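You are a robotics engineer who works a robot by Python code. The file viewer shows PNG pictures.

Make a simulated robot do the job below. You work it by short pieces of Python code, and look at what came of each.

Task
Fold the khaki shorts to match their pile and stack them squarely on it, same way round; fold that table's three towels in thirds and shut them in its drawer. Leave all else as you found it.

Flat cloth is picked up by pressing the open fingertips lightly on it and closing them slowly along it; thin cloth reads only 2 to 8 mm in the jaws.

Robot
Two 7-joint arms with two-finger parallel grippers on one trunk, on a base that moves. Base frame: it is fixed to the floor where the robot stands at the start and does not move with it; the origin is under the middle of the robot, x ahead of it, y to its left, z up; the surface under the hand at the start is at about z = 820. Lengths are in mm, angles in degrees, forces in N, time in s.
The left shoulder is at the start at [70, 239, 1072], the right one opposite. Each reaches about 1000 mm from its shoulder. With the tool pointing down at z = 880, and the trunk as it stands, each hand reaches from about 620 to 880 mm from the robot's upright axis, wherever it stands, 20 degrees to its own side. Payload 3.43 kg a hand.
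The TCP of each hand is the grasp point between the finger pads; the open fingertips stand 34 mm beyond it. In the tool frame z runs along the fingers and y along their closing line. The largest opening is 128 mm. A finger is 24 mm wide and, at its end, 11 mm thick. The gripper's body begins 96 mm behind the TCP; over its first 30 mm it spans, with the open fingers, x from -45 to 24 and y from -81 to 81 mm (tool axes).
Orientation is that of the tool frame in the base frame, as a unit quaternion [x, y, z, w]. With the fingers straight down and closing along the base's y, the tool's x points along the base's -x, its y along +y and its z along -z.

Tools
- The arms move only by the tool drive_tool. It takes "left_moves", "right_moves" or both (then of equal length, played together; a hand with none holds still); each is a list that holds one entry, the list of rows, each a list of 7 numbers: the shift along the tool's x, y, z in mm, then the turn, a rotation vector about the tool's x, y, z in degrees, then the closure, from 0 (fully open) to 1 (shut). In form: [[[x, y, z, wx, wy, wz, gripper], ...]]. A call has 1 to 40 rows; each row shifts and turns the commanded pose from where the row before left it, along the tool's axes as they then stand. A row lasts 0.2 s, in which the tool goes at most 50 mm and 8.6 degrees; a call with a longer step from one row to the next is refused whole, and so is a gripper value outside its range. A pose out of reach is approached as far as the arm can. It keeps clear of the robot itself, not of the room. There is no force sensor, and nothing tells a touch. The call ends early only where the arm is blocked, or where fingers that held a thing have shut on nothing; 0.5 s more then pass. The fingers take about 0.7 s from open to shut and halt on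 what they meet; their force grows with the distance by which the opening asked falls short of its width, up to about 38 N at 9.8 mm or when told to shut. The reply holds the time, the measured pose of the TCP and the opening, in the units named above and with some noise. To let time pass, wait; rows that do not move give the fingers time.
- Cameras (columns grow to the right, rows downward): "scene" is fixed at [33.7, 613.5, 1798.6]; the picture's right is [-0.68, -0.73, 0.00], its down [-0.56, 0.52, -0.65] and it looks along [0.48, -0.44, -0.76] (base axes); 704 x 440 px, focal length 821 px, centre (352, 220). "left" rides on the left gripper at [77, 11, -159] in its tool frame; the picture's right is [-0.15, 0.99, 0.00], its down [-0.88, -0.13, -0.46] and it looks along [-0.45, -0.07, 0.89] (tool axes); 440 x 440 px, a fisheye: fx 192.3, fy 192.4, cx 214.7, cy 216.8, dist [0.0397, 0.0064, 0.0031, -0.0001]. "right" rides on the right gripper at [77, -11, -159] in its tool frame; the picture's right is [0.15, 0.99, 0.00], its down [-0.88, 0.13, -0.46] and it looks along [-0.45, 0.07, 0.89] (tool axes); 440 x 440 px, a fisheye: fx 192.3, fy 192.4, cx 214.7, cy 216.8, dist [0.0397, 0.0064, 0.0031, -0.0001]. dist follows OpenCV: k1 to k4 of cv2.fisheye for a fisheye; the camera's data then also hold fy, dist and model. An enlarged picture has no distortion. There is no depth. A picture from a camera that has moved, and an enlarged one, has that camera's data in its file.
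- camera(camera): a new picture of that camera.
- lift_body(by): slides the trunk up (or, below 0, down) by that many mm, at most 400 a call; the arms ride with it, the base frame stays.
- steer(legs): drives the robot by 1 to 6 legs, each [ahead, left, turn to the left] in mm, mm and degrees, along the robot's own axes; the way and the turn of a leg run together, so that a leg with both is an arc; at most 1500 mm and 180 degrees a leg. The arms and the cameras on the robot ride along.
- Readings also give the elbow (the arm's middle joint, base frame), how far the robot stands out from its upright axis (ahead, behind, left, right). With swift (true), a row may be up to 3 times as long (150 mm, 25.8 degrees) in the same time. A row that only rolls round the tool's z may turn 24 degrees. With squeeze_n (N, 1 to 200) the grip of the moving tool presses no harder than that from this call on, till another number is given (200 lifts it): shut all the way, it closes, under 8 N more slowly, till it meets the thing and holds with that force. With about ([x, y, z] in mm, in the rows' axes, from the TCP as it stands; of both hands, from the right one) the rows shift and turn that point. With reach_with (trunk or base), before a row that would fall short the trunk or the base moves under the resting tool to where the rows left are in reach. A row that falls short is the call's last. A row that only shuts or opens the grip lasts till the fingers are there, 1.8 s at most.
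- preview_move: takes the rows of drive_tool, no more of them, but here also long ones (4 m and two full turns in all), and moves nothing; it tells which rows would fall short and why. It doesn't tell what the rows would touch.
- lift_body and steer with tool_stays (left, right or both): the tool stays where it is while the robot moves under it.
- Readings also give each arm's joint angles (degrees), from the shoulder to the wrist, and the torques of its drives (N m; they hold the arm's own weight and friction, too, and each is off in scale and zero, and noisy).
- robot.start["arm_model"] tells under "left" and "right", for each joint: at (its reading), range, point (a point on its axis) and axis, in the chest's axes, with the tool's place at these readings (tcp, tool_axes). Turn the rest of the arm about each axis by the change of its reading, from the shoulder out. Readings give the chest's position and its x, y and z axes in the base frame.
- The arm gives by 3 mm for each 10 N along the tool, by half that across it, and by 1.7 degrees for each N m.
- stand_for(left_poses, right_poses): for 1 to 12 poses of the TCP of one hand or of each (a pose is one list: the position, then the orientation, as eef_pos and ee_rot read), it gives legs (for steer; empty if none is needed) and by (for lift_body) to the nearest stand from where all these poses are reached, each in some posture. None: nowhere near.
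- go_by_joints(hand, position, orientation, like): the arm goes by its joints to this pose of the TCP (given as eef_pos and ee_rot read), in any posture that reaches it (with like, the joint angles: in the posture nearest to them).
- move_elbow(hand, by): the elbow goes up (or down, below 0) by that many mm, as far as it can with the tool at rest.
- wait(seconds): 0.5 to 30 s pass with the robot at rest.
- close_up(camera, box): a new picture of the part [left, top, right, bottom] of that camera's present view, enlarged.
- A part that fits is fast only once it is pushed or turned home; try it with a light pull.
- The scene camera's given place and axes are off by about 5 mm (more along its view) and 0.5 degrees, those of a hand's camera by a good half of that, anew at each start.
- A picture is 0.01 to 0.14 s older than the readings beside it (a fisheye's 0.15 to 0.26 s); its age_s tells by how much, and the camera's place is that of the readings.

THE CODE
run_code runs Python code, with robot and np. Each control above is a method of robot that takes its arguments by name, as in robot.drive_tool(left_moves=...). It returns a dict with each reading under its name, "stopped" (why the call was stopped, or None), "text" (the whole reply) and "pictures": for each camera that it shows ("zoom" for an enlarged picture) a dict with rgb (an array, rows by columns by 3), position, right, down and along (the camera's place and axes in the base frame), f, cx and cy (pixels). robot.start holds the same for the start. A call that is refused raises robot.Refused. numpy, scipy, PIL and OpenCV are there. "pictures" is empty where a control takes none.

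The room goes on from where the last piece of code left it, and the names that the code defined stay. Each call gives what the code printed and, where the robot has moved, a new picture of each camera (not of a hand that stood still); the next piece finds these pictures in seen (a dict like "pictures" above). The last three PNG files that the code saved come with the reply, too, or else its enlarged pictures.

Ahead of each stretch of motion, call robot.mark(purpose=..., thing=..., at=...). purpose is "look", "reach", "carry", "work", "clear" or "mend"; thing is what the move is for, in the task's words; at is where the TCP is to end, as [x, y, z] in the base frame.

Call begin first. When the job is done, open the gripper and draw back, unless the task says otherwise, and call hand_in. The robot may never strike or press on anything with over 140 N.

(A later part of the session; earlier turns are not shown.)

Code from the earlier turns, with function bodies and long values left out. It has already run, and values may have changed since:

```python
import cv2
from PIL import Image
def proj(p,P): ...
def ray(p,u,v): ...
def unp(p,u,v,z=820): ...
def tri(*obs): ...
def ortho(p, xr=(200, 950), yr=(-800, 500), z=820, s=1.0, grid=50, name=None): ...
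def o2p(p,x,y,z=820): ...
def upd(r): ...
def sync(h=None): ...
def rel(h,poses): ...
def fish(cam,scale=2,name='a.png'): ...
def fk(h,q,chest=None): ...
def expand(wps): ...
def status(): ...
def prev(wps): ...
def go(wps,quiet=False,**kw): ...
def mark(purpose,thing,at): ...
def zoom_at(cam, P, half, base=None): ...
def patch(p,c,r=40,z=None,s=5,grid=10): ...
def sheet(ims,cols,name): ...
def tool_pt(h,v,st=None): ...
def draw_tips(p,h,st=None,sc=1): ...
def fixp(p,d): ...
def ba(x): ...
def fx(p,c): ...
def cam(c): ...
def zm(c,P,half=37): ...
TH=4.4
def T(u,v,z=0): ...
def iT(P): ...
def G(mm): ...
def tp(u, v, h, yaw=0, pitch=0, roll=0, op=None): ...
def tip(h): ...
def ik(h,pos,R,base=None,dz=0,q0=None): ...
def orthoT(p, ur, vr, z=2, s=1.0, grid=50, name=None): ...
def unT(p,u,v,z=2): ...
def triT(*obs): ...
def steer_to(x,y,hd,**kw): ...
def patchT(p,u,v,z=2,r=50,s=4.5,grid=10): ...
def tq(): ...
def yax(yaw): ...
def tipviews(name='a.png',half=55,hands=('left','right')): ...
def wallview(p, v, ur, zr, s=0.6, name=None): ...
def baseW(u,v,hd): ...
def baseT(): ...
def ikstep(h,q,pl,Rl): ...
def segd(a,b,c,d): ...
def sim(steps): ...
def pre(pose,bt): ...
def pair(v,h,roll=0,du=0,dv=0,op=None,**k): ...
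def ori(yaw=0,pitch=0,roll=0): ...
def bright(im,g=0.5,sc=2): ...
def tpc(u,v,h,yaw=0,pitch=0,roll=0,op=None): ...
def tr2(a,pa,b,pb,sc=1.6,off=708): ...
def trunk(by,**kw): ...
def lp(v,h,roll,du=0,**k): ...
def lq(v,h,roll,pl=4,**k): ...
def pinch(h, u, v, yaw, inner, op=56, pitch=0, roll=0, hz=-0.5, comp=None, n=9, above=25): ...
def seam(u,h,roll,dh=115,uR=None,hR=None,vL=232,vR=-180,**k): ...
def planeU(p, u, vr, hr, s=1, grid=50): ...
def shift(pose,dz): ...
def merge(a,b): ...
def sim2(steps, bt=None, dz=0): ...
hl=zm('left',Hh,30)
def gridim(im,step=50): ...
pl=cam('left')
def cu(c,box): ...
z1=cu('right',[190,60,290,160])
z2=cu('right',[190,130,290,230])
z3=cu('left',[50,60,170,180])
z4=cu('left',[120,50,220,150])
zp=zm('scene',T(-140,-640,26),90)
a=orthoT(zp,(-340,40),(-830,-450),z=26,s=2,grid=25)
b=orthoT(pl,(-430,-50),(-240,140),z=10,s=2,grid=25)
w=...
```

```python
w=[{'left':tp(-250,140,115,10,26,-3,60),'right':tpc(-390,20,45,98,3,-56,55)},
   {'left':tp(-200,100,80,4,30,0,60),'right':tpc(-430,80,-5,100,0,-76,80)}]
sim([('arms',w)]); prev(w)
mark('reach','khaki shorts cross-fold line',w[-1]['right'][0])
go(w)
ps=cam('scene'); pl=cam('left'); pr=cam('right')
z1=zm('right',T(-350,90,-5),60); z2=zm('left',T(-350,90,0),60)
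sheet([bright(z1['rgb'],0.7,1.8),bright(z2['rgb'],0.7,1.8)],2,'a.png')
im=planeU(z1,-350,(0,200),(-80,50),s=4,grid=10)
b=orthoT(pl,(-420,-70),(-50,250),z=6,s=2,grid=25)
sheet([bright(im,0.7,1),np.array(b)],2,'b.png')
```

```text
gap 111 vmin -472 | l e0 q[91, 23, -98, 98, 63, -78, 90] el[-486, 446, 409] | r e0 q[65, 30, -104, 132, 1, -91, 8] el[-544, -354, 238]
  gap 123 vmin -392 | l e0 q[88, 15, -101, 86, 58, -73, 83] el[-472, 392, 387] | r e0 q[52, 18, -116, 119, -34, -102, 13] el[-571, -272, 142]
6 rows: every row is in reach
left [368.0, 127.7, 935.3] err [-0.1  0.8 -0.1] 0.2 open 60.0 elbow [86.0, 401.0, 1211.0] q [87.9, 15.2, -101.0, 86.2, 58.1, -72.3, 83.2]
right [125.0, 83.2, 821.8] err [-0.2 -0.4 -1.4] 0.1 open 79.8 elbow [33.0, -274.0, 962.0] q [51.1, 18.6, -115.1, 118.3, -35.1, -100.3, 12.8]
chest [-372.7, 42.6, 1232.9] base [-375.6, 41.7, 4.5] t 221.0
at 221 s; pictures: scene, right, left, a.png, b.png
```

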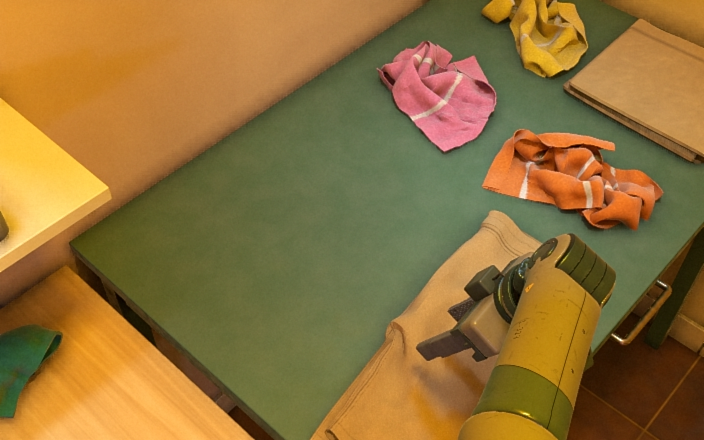

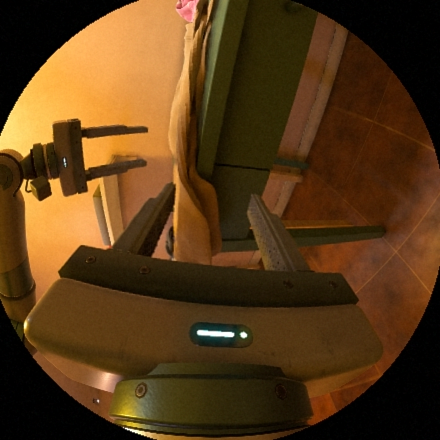

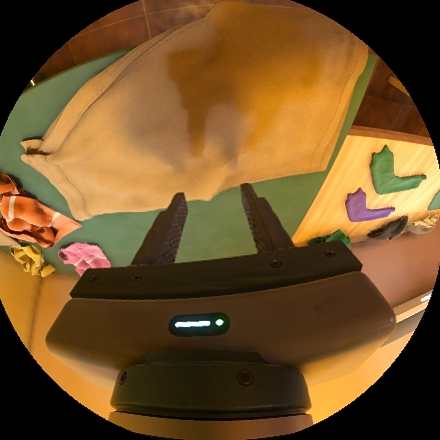

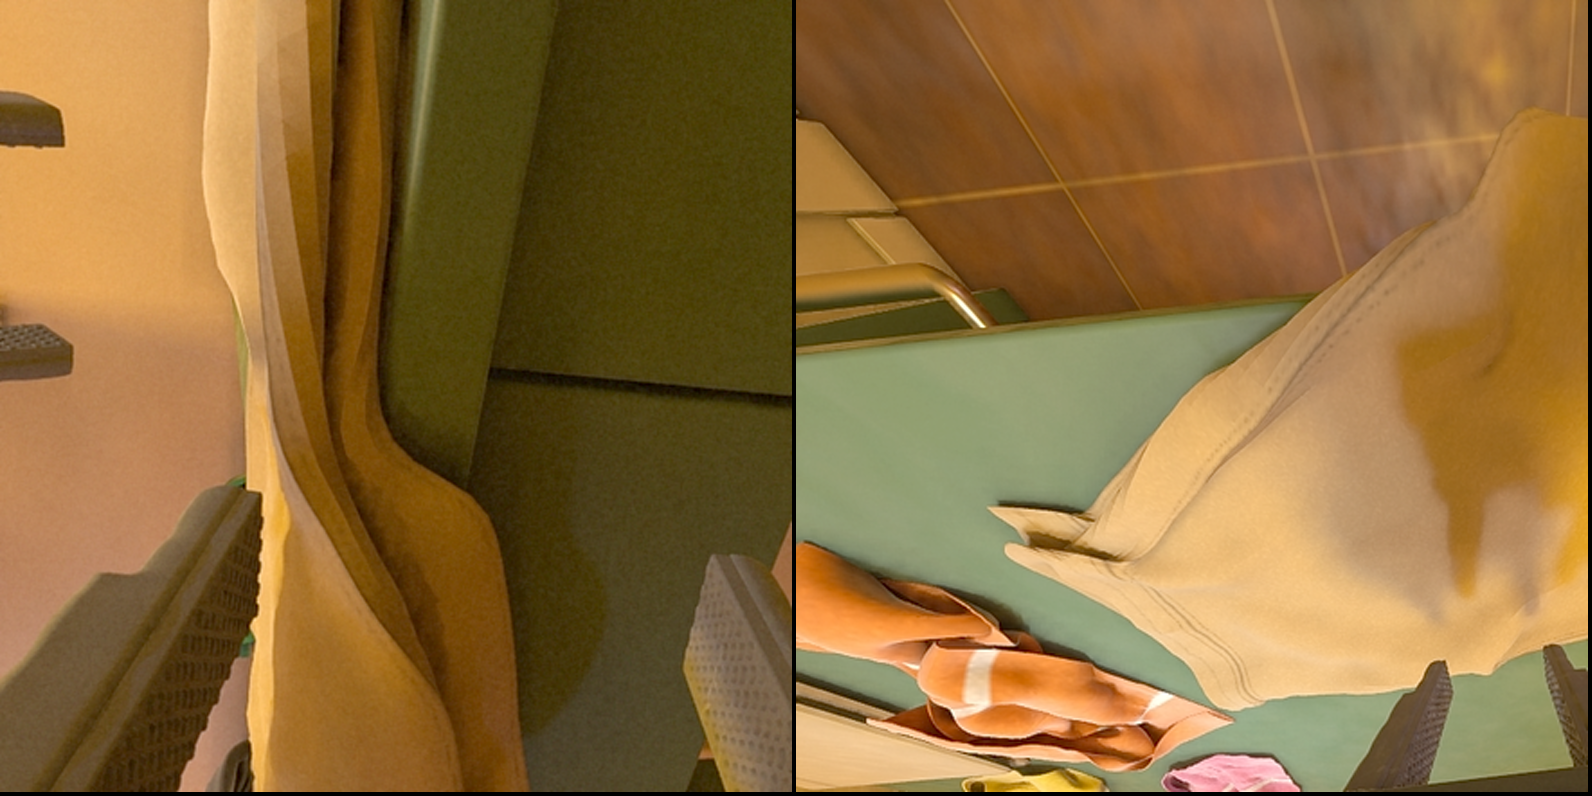

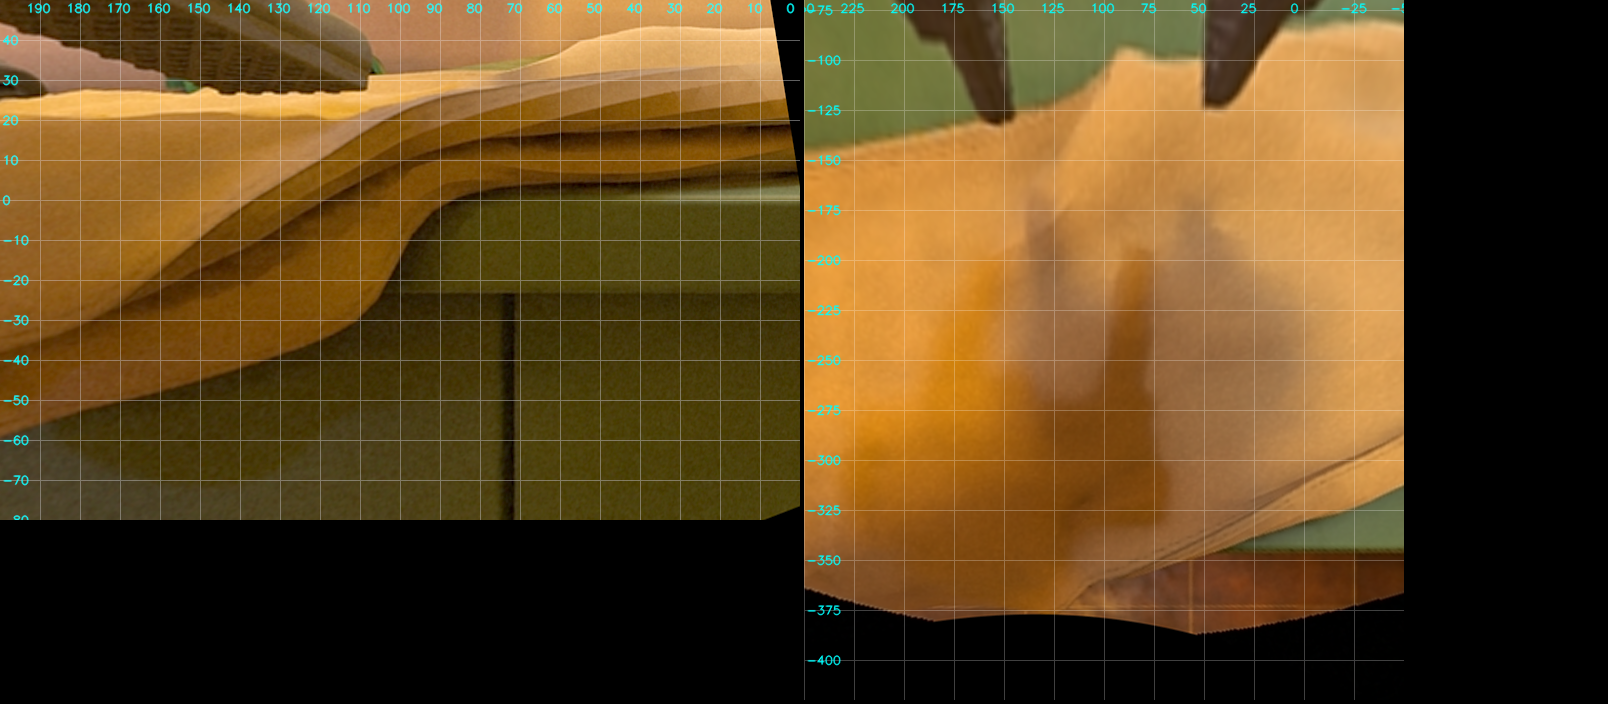

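```python
def rays(*cs):
    A=np.zeros((3,3)); b=np.zeros(3)
    for c,p in cs:
        c=np.array(c,float); w=np.array(p)-c; w/=np.linalg.norm(w); M=np.eye(3)-np.outer(w,w); A+=M; b+=M@c
    return iT(np.linalg.solve(A,b))
print(iT(np.array(hl['position'])),iT(np.array(z1['position'])))
print('A step',rays((hl['position'],T(-325,83,-58)),(z1['position'],T(-350,108,-28))))
print('A leaves table',rays((hl['position'],T(-325,65,-14)),(z1['position'],T(-350,88,0))))
zz=zm('left',T(-130,100,10),45); z6=zm('scene',T(-130,100,10),40)
sheet([np.array(orthoT(zz,(-190,-80),(30,170),z=12,s=5,grid=10)),np.array(orthoT(z6,(-190,-80),(30,170),z=12,s=5,grid=10))],2,'a.png')
```

```text
[-564.4  262.7  126. ] [-596.7  -26.8   48.6]
A step [-356.3  106.5  -29.7]
A leaves table [-351.6   87.     0.9]
at 221 s; pictures: a.png
```

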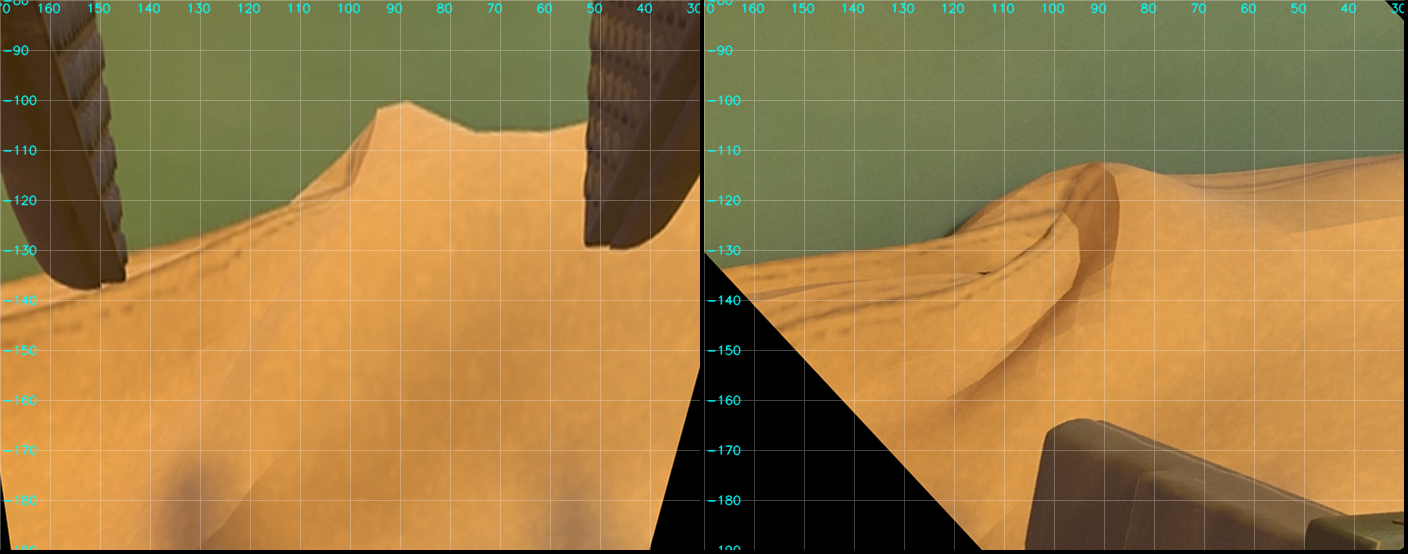

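```python
def lowf(u,v,h,op,yaw=100,pitch=0,roll=-76,sg=+1):
    # pose such that the inner face tip of the finger on the tool's sg*y side is at (u,v,h)
    R=ori(yaw+TH,pitch,roll); return (T(u,v,h)-R.apply([0,sg*op/2,34]),R,G(op))
p=lowf(-338,110,-48,80); print(iT(p[0]+p[1].apply([0,40,34])),iT(p[0]+p[1].apply([0,-40,34])),iT(p[0]+p[1].apply([0,51,34])))
w=[{'left':tp(-150,98,55,8,28,0,60),'right':lowf(-385,103,-50,80),'v':30},
   {'left':tp(-132,98,40,10,26,0,60),'right':lowf(-339,110,-47,80),'v':16}]
sim([('arms',w)]); prev(w)
mark('reach','khaki shorts cross-fold line',w[-1]['right'][0])
go(w)
z1=zm('right',T(-350,100,-15),45); z2=zm('left',T(-135,98,10),55)
sheet([bright(z1['rgb'],0.7,1.8),bright(z2['rgb'],0.9,1.8)],2,'a.png')
```

```text
[-338.  110.  -48.] [-318.9  113.4   29.6] [-340.6  109.5  -58.7]
  gap 171 vmin -334 | l e0 q[85, 9, -100, 69, 62, -69, 76] el[-468, 350, 369] | r e0 q[54, 16, -112, 111, -30, -94, 14] el[-560, -257, 151]
  gap 146 vmin -320 | l e0 q[84, 6, -100, 60, 65, -68, 72] el[-467, 326, 358] | r e0 q[56, 15, -110, 105, -26, -88, 15] el[-548, -252, 166]
6 rows: every row is in reach
left [438.4, 128.9, 895.5] err [-0.   0.  -0.3] 0.3 open 60.0 elbow [96.0, 337.0, 1178.0] q [83.4, 6.5, -98.7, 60.6, 63.4, -68.3, 72.0]
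right [223.1, 122.1, 818.8] err [ 0.1 -0.8 -1.2] 0.1 open 79.8 elbow [60.0, -248.0, 989.0] q [56.1, 15.5, -109.9, 104.9, -27.2, -87.6, 15.6]
chest [-372.1, 42.6, 1232.5] base [-375.6, 41.7, 4.5] t 223.1
at 223 s; pictures: scene, right, left, a.png
```

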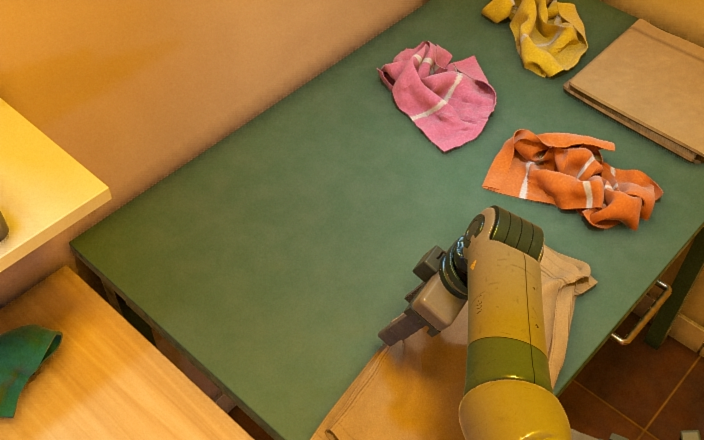

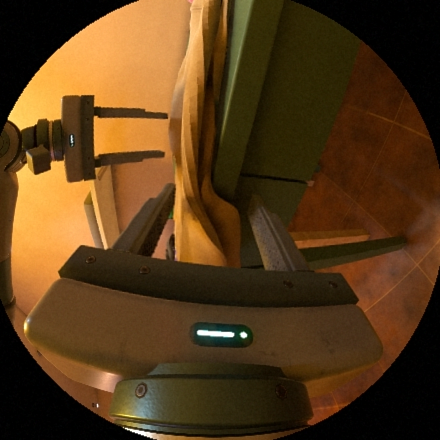

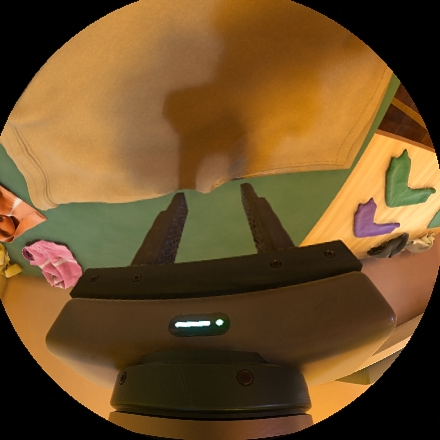

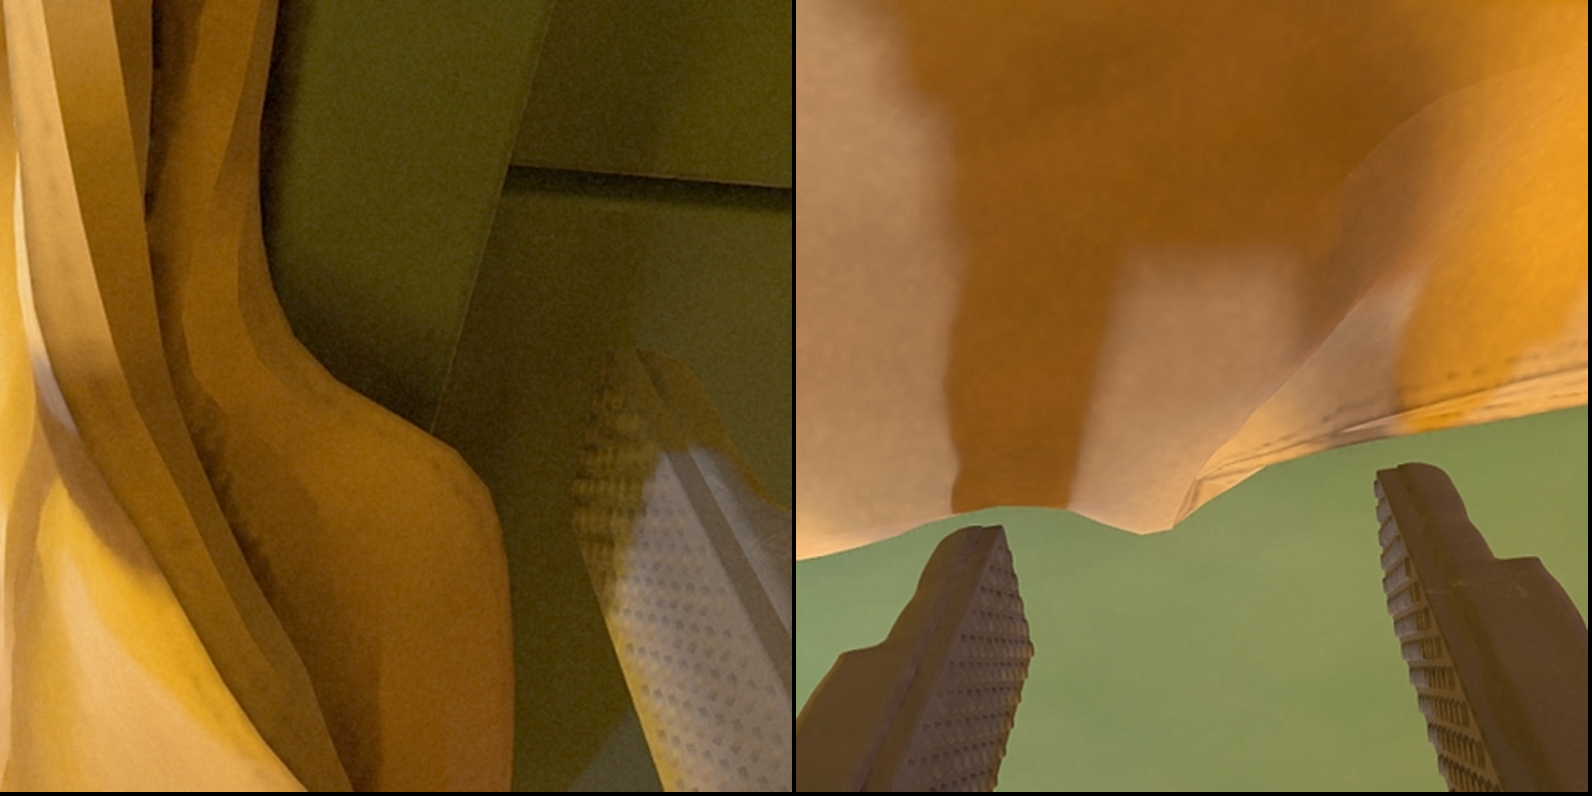

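```python
w=[{'left':tp(-132,98,26,10,26,0,60),'right':lowf(-341,110,-34,80),'v':13},
   {'left':tp(-132,98,14,10,26,0,60),'right':lowf(-352,109,-27,80),'v':13},
   {'left':tp(-132,98,6,10,26,0,60),'right':lowf(-354,106,-8,76),'v':12},
   {'left':tp(-132,98,1.5,10,26,0,60),'right':lowf(-352,101,15,66),'v':12}]
prev(w)
go(w)
z1=zm('right',T(-350,100,15),45); z2=zm('left',T(-135,98,10),55); z3=zm('left',T(-350,98,10),45)
sheet([bright(z1['rgb'],0.7,1.6),bright(z2['rgb'],0.9,1.6),bright(z3['rgb'],0.9,1.6)],3,'a.png')
```

```text
8 rows: every row is in reach
left [438.8, 129.1, 860.2] err [0.4 0.2 2.9] 0.4 open 59.7 elbow [94.0, 328.0, 1159.0] q [80.8, 5.4, -100.3, 57.7, 62.2, -65.2, 72.2]
right [208.0, 112.9, 875.1] err [-1.1  0.4 -0.1] 0.3 open 65.8 elbow [72.0, -262.0, 1011.0] q [59.3, 17.5, -107.9, 114.9, -23.9, -93.0, 10.8]
chest [-373.0, 42.4, 1232.5] base [-375.6, 41.7, 4.5] t 225.2
at 225 s; pictures: scene, right, left
```

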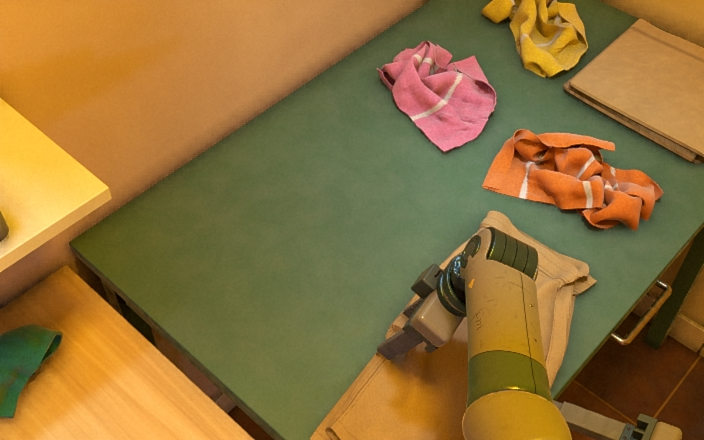

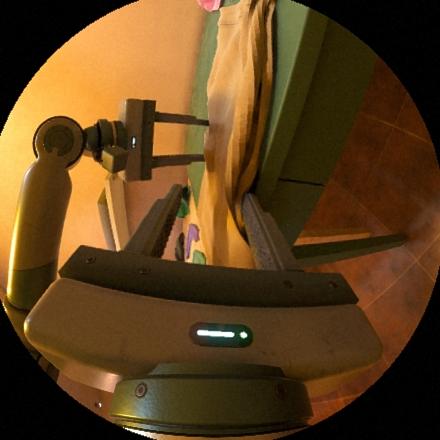

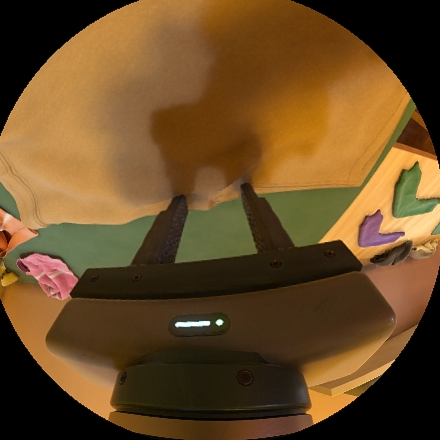

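View a.png

```text
The path a.png is not an absolute path, it should start with `/`. Maybe you meant /a.png?
```

```python
import os; print(os.getcwd())
sheet([bright(z1['rgb'],0.7,1.6),bright(z2['rgb'],0.9,1.6),bright(z3['rgb'],0.9,1.6)],3,'b.png')
```

```text
/workdir/runs/start0
at 225 s; pictures: none, as the robot has not moved
```

View /workdir/runs/start0/b.png

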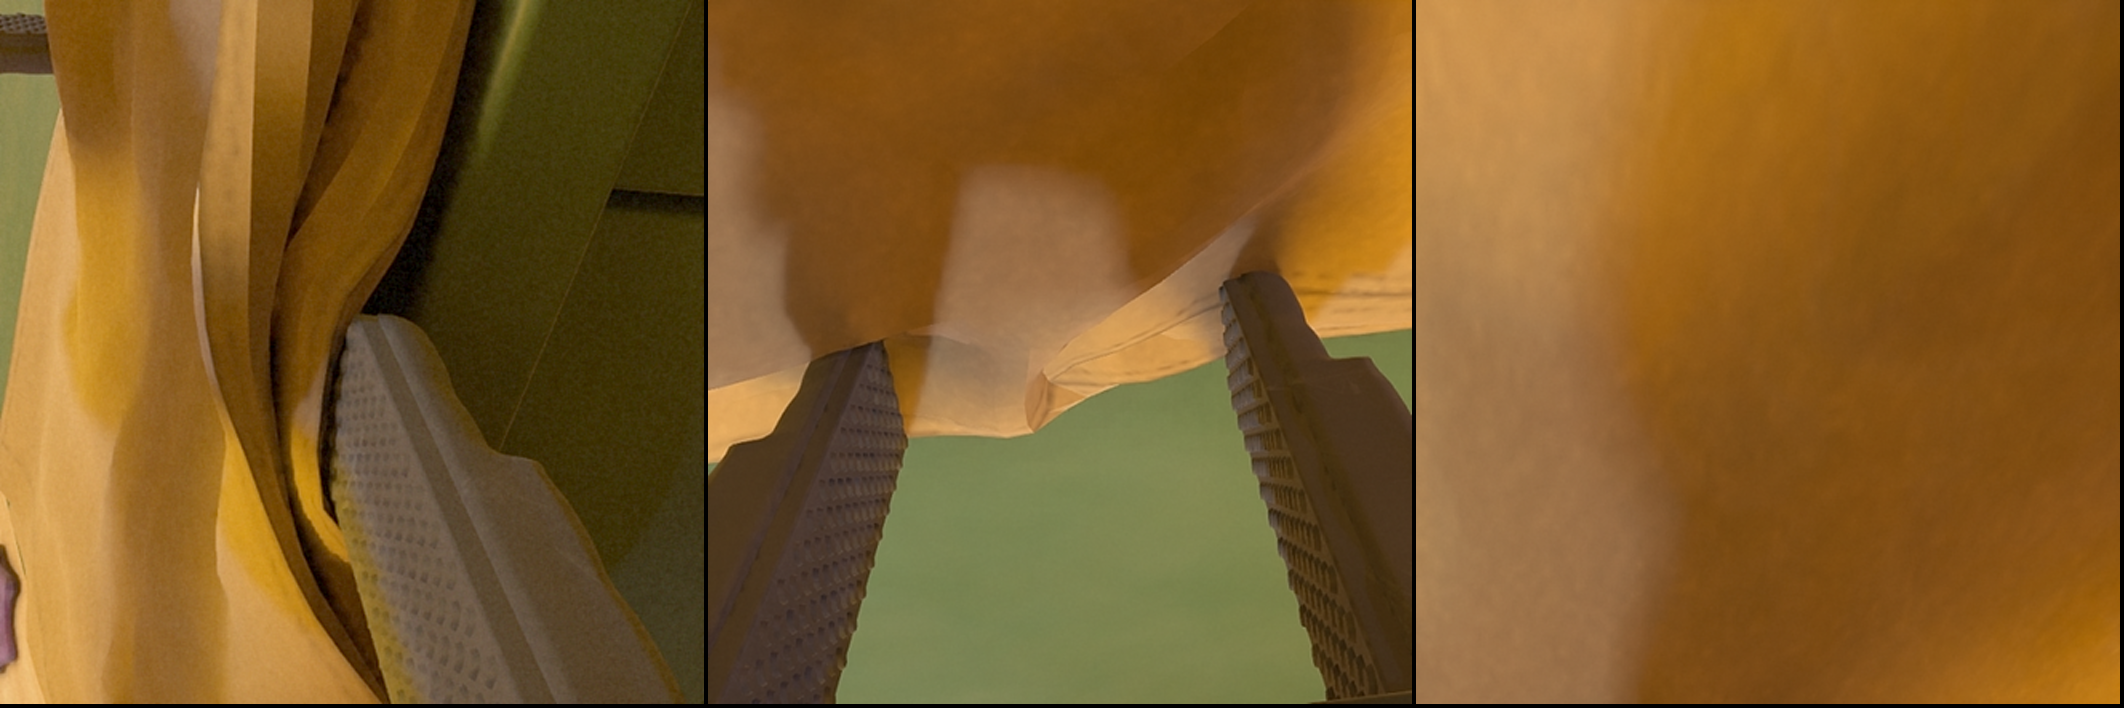

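```python
w=[{'right':lowf(-324,96,14,56,yaw=96),'v':8}]
prev(w)
go(w)
z1=zm('right',T(-335,95,15),50)
Image.fromarray(bright(z1['rgb'],0.7,2)).save('c.png')
```

```text
4 rows: every row is in reach
left [438.9, 129.1, 860.2] err [0.5 0.2 2.9] 0.4 open 59.7 elbow [94.0, 328.0, 1159.0] q [80.8, 5.3, -100.3, 57.7, 62.2, -65.2, 72.2]
right [234.8, 111.1, 869.0] err [-1.  -0.  -0.4] 0.0 open 55.7 elbow [74.0, -251.0, 1011.0] q [59.3, 16.1, -106.4, 110.0, -22.2, -93.2, 12.0]
chest [-372.8, 42.5, 1232.6] base [-375.6, 41.7, 4.5] t 226.6
at 227 s; pictures: scene, right, c.png
```

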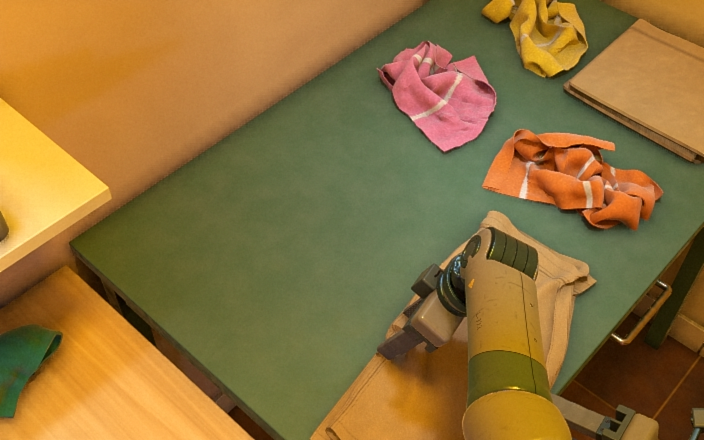

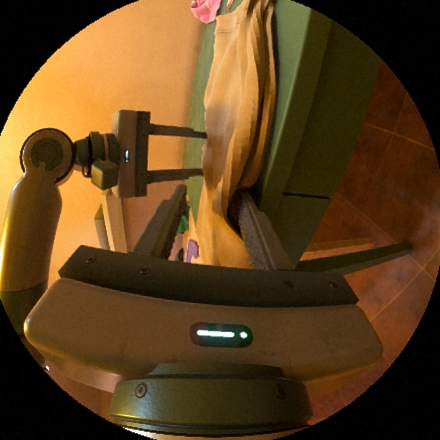

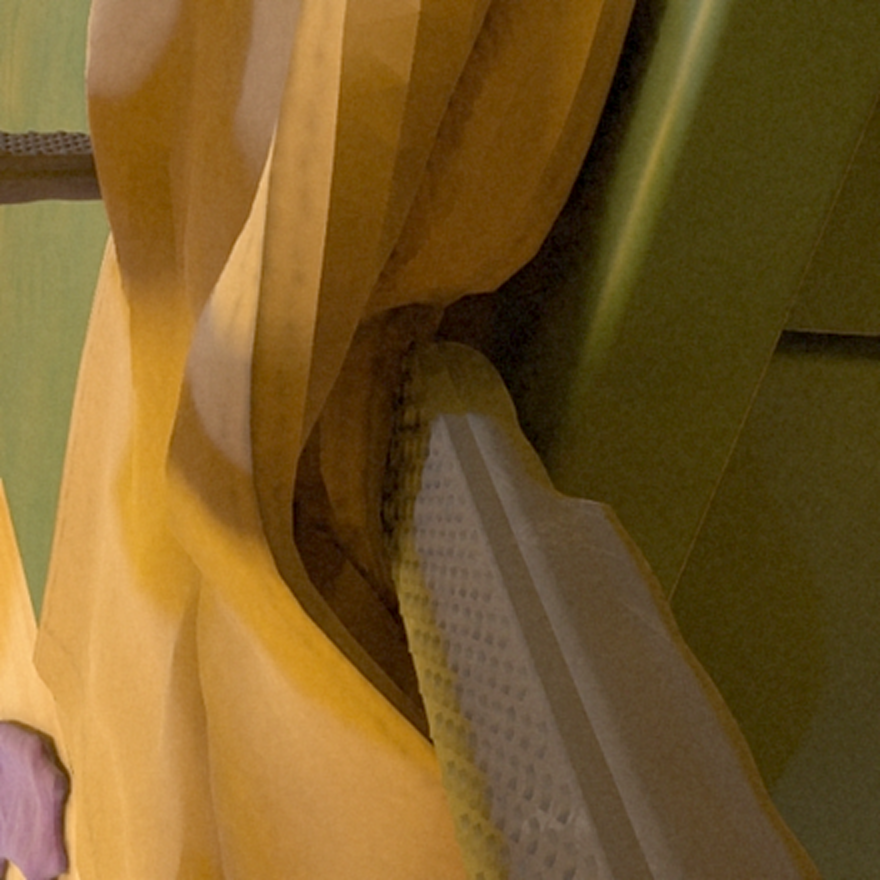

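```python
mark('mend','khaki shorts cross-fold line',lowf(-360,92,-40,90,yaw=96)[0])
w=[{'right':lowf(-362,96,13,66,yaw=96),'v':14},
   {'right':lowf(-366,90,-45,90,yaw=96),'v':25}]
prev(w)
go(w)
z1=zm('right',T(-345,90,5),50)
Image.fromarray(bright(z1['rgb'],0.7,2)).save('a.png')
im=planeU(z1,-350,(30,170),(-60,50),s=5,grid=10); Image.fromarray(bright(im,0.7,1)).save('b.png')
```

```text
5 rows: every row is in reach
left [438.8, 129.1, 860.2] err [0.4 0.2 2.9] 0.4 open 59.7 elbow [94.0, 328.0, 1159.0] q [80.8, 5.3, -100.3, 57.7, 62.2, -65.2, 72.2]
right [198.7, 102.5, 826.6] err [ 0.3 -0.2 -0.3] 0.3 open 89.6 elbow [52.0, -253.0, 980.0] q [54.4, 16.1, -109.4, 109.4, -27.6, -95.1, 14.1]
chest [-373.0, 42.5, 1232.5] base [-375.6, 41.7, 4.5] t 229.4
at 230 s; pictures: scene, right, a.png, b.png
```

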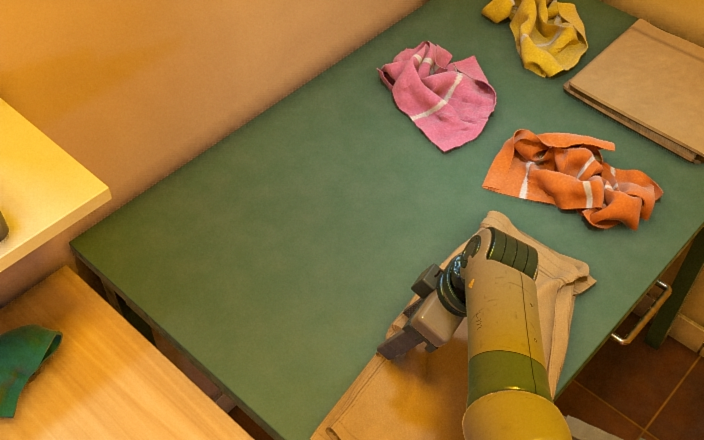

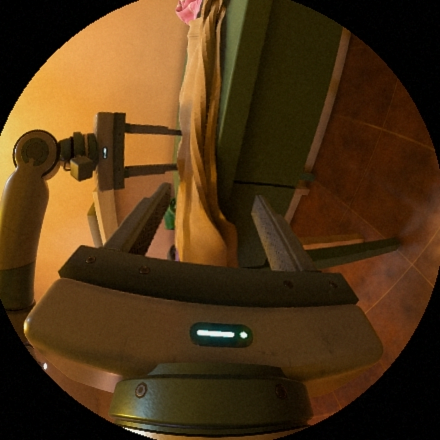

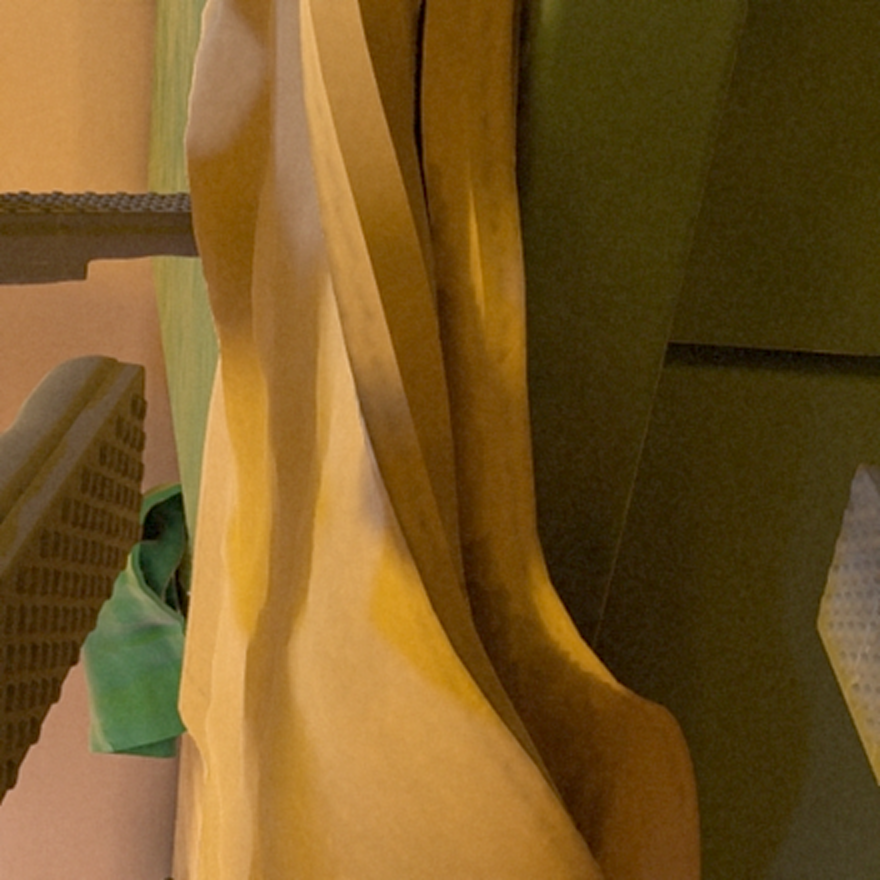

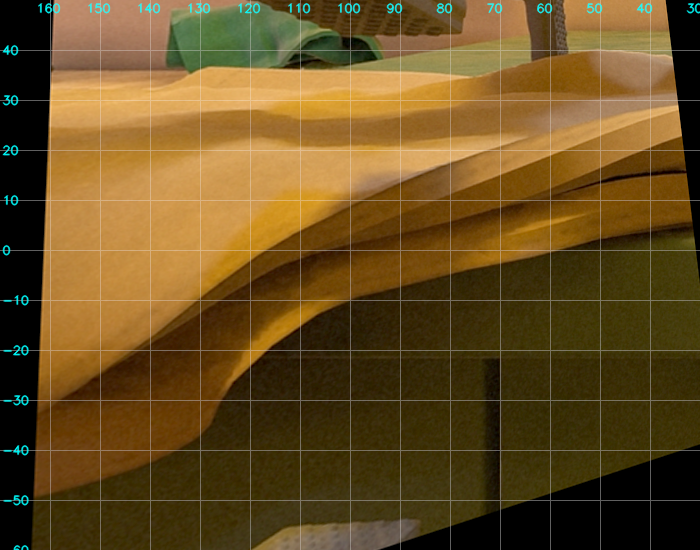

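```python
zA=z1
w=[{'right':lowf(-348,84,-24,66,yaw=96),'v':14}]
prev(w)
go(w)
zB=zm('right',T(-350,90,0),50)
print(iT(np.array(zA['position'])),iT(np.array(zB['position'])))
ims=[]
for u_ in (-350,-365,-380):
    ims+= [bright(planeU(zA,u_,(40,150),(-45,30),s=5,grid=10),0.7,1),bright(planeU(zB,u_,(40,150),(-45,30),s=5,grid=10),0.7,1)]
sheet(ims,2,'b.png')
Image.fromarray(bright(zB['rgb'],0.7,2)).save('a.png')
```

```text
2 rows: every row is in reach
left [438.9, 129.1, 860.2] err [0.5 0.2 2.9] 0.4 open 59.7 elbow [94.0, 328.0, 1159.0] q [80.9, 5.4, -100.3, 57.8, 62.2, -65.3, 72.2]
right [214.3, 97.8, 836.4] err [0.3 0.3 0.2] 0.3 open 65.5 elbow [60.0, -259.0, 992.0] q [56.4, 17.0, -109.1, 109.6, -25.8, -93.8, 14.3]
chest [-373.1, 42.5, 1231.9] base [-375.6, 41.7, 4.5] t 231.0
[-528.1   -3.4   54.3] [-513.1   -9.1   64.1]
at 231 s; pictures: scene, right, b.png, a.png
```

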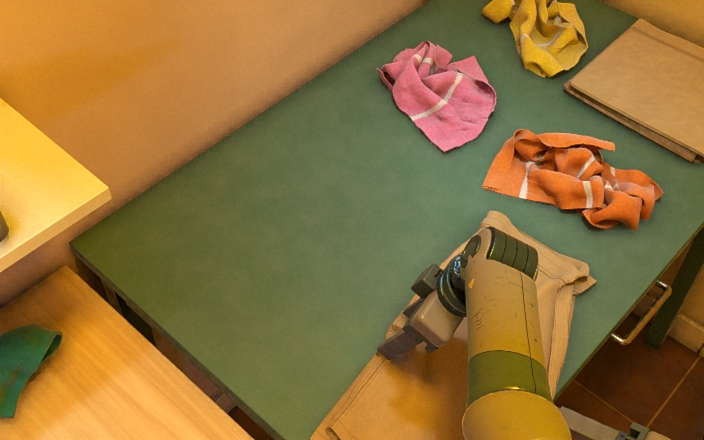

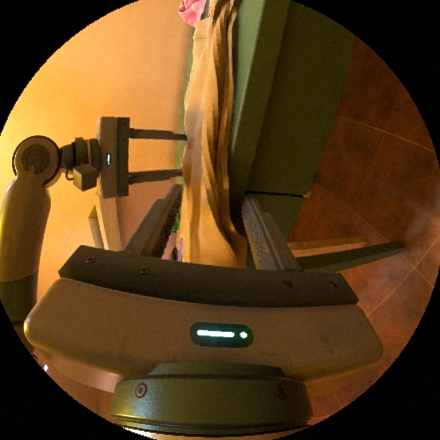

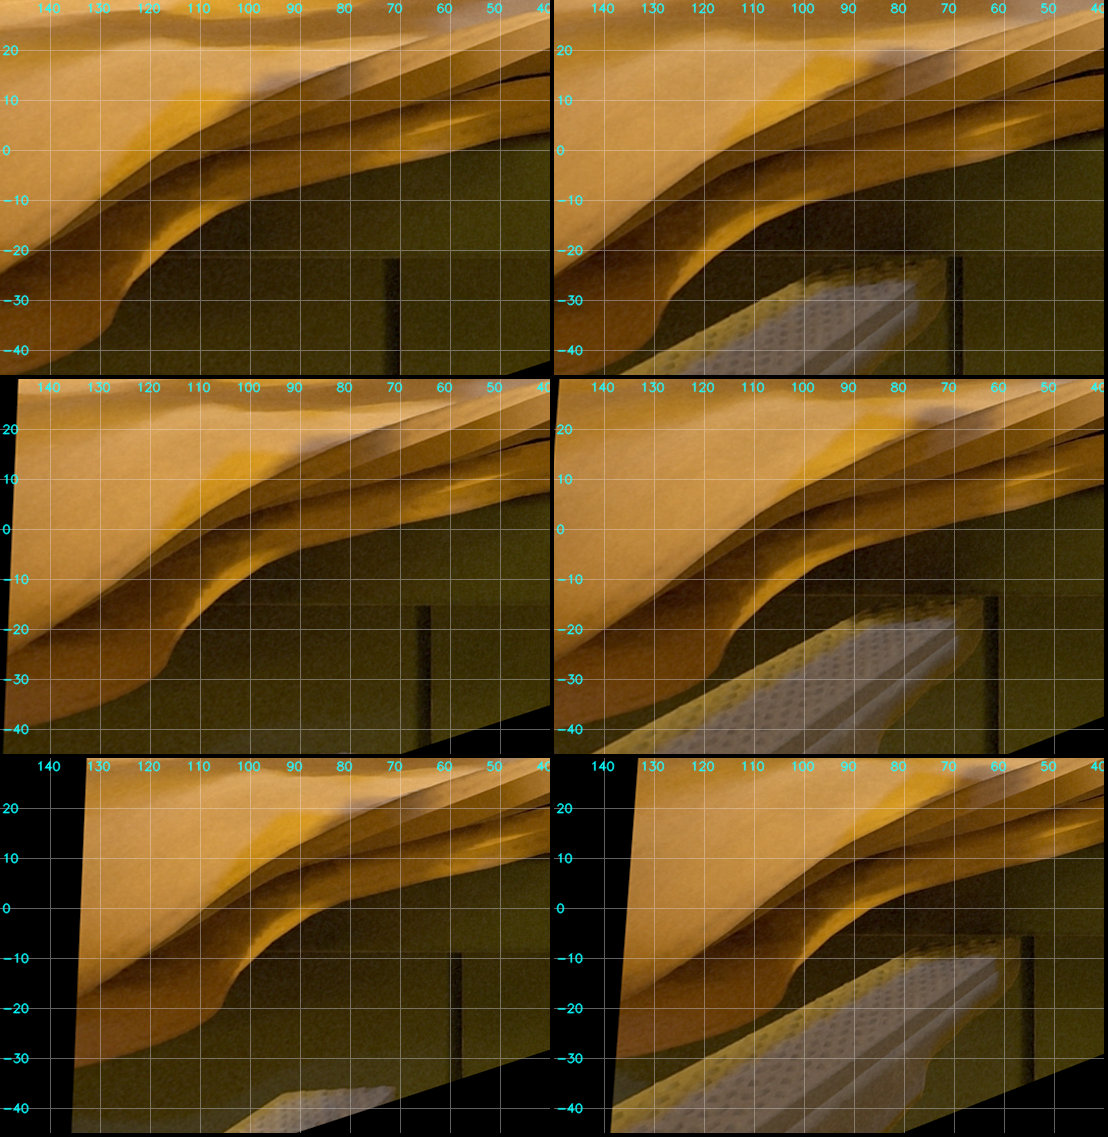

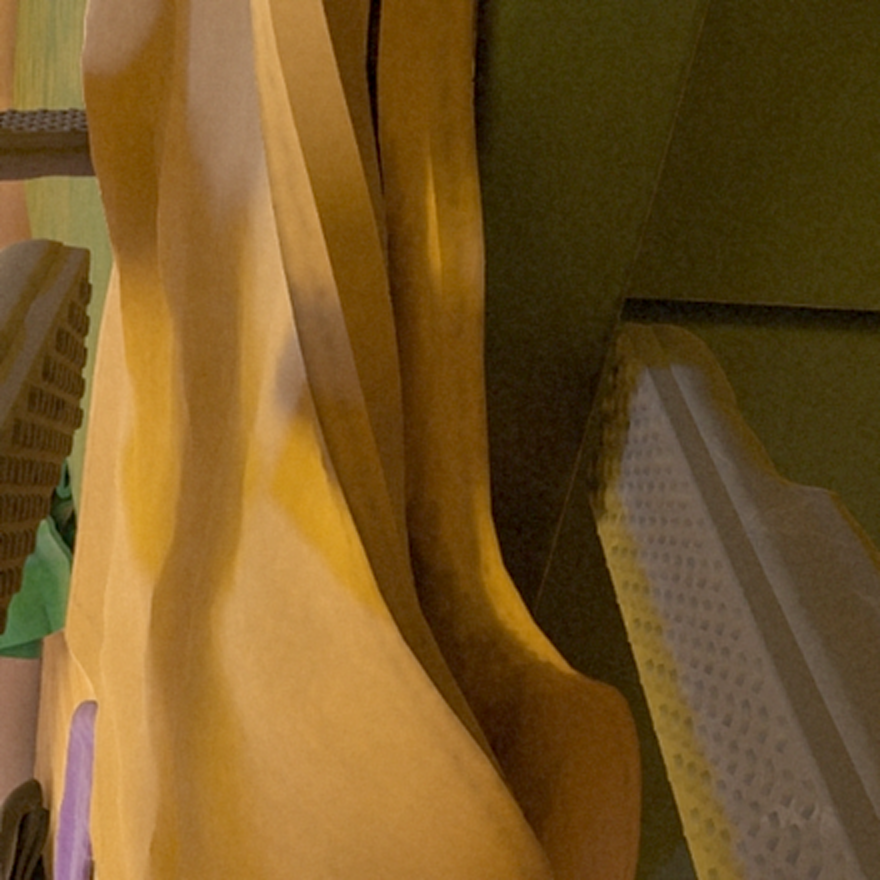

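```python
w=[{'right':lowf(-347,87,-8,50,yaw=96),'left':tp(-132,98,1.5,10,26,0,48),'n':2},
   {'right':lowf(-346.5,87,1,26,yaw=96),'left':tp(-132,98,1.5,10,26,0,28),'n':3},
   {'right':lowf(-346.5,87,4,0,yaw=96),'left':tp(-132,98,2,10,26,0,0),'n':5},
   {'right':(None,None,None),'n':1}]
mark('reach','khaki shorts cross-fold line',w[-2]['right'][0])
go(w)
z1=zm('right',T(-350,90,5),50); z2=zm('left',T(-135,98,10),50); z3=zm('scene',T(-130,100,10),40)
sheet([bright(z1['rgb'],0.7,1.8),bright(z2['rgb'],0.9,1.8)],2,'a.png'); Image.fromarray(bright(z3['rgb'],0.9,1.5)).save('b.png')
```

```text
left [438.1, 128.2, 860.1] err [-0.3 -0.7  2.3] 0.4 open 10.7 elbow [94.0, 328.0, 1158.0] q [80.8, 5.4, -100.2, 57.9, 62.1, -65.3, 72.1]
right [207.8, 99.3, 832.9] err [0.4 0.1 0.7] 0.2 open 3.8 elbow [57.0, -257.0, 986.1] q [55.5, 16.6, -109.2, 109.5, -27.0, -94.5, 14.1]
chest [-373.2, 42.3, 1232.0] base [-375.6, 41.7, 4.5] t 233.4
at 234 s; pictures: scene, right, left, a.png, b.png
```

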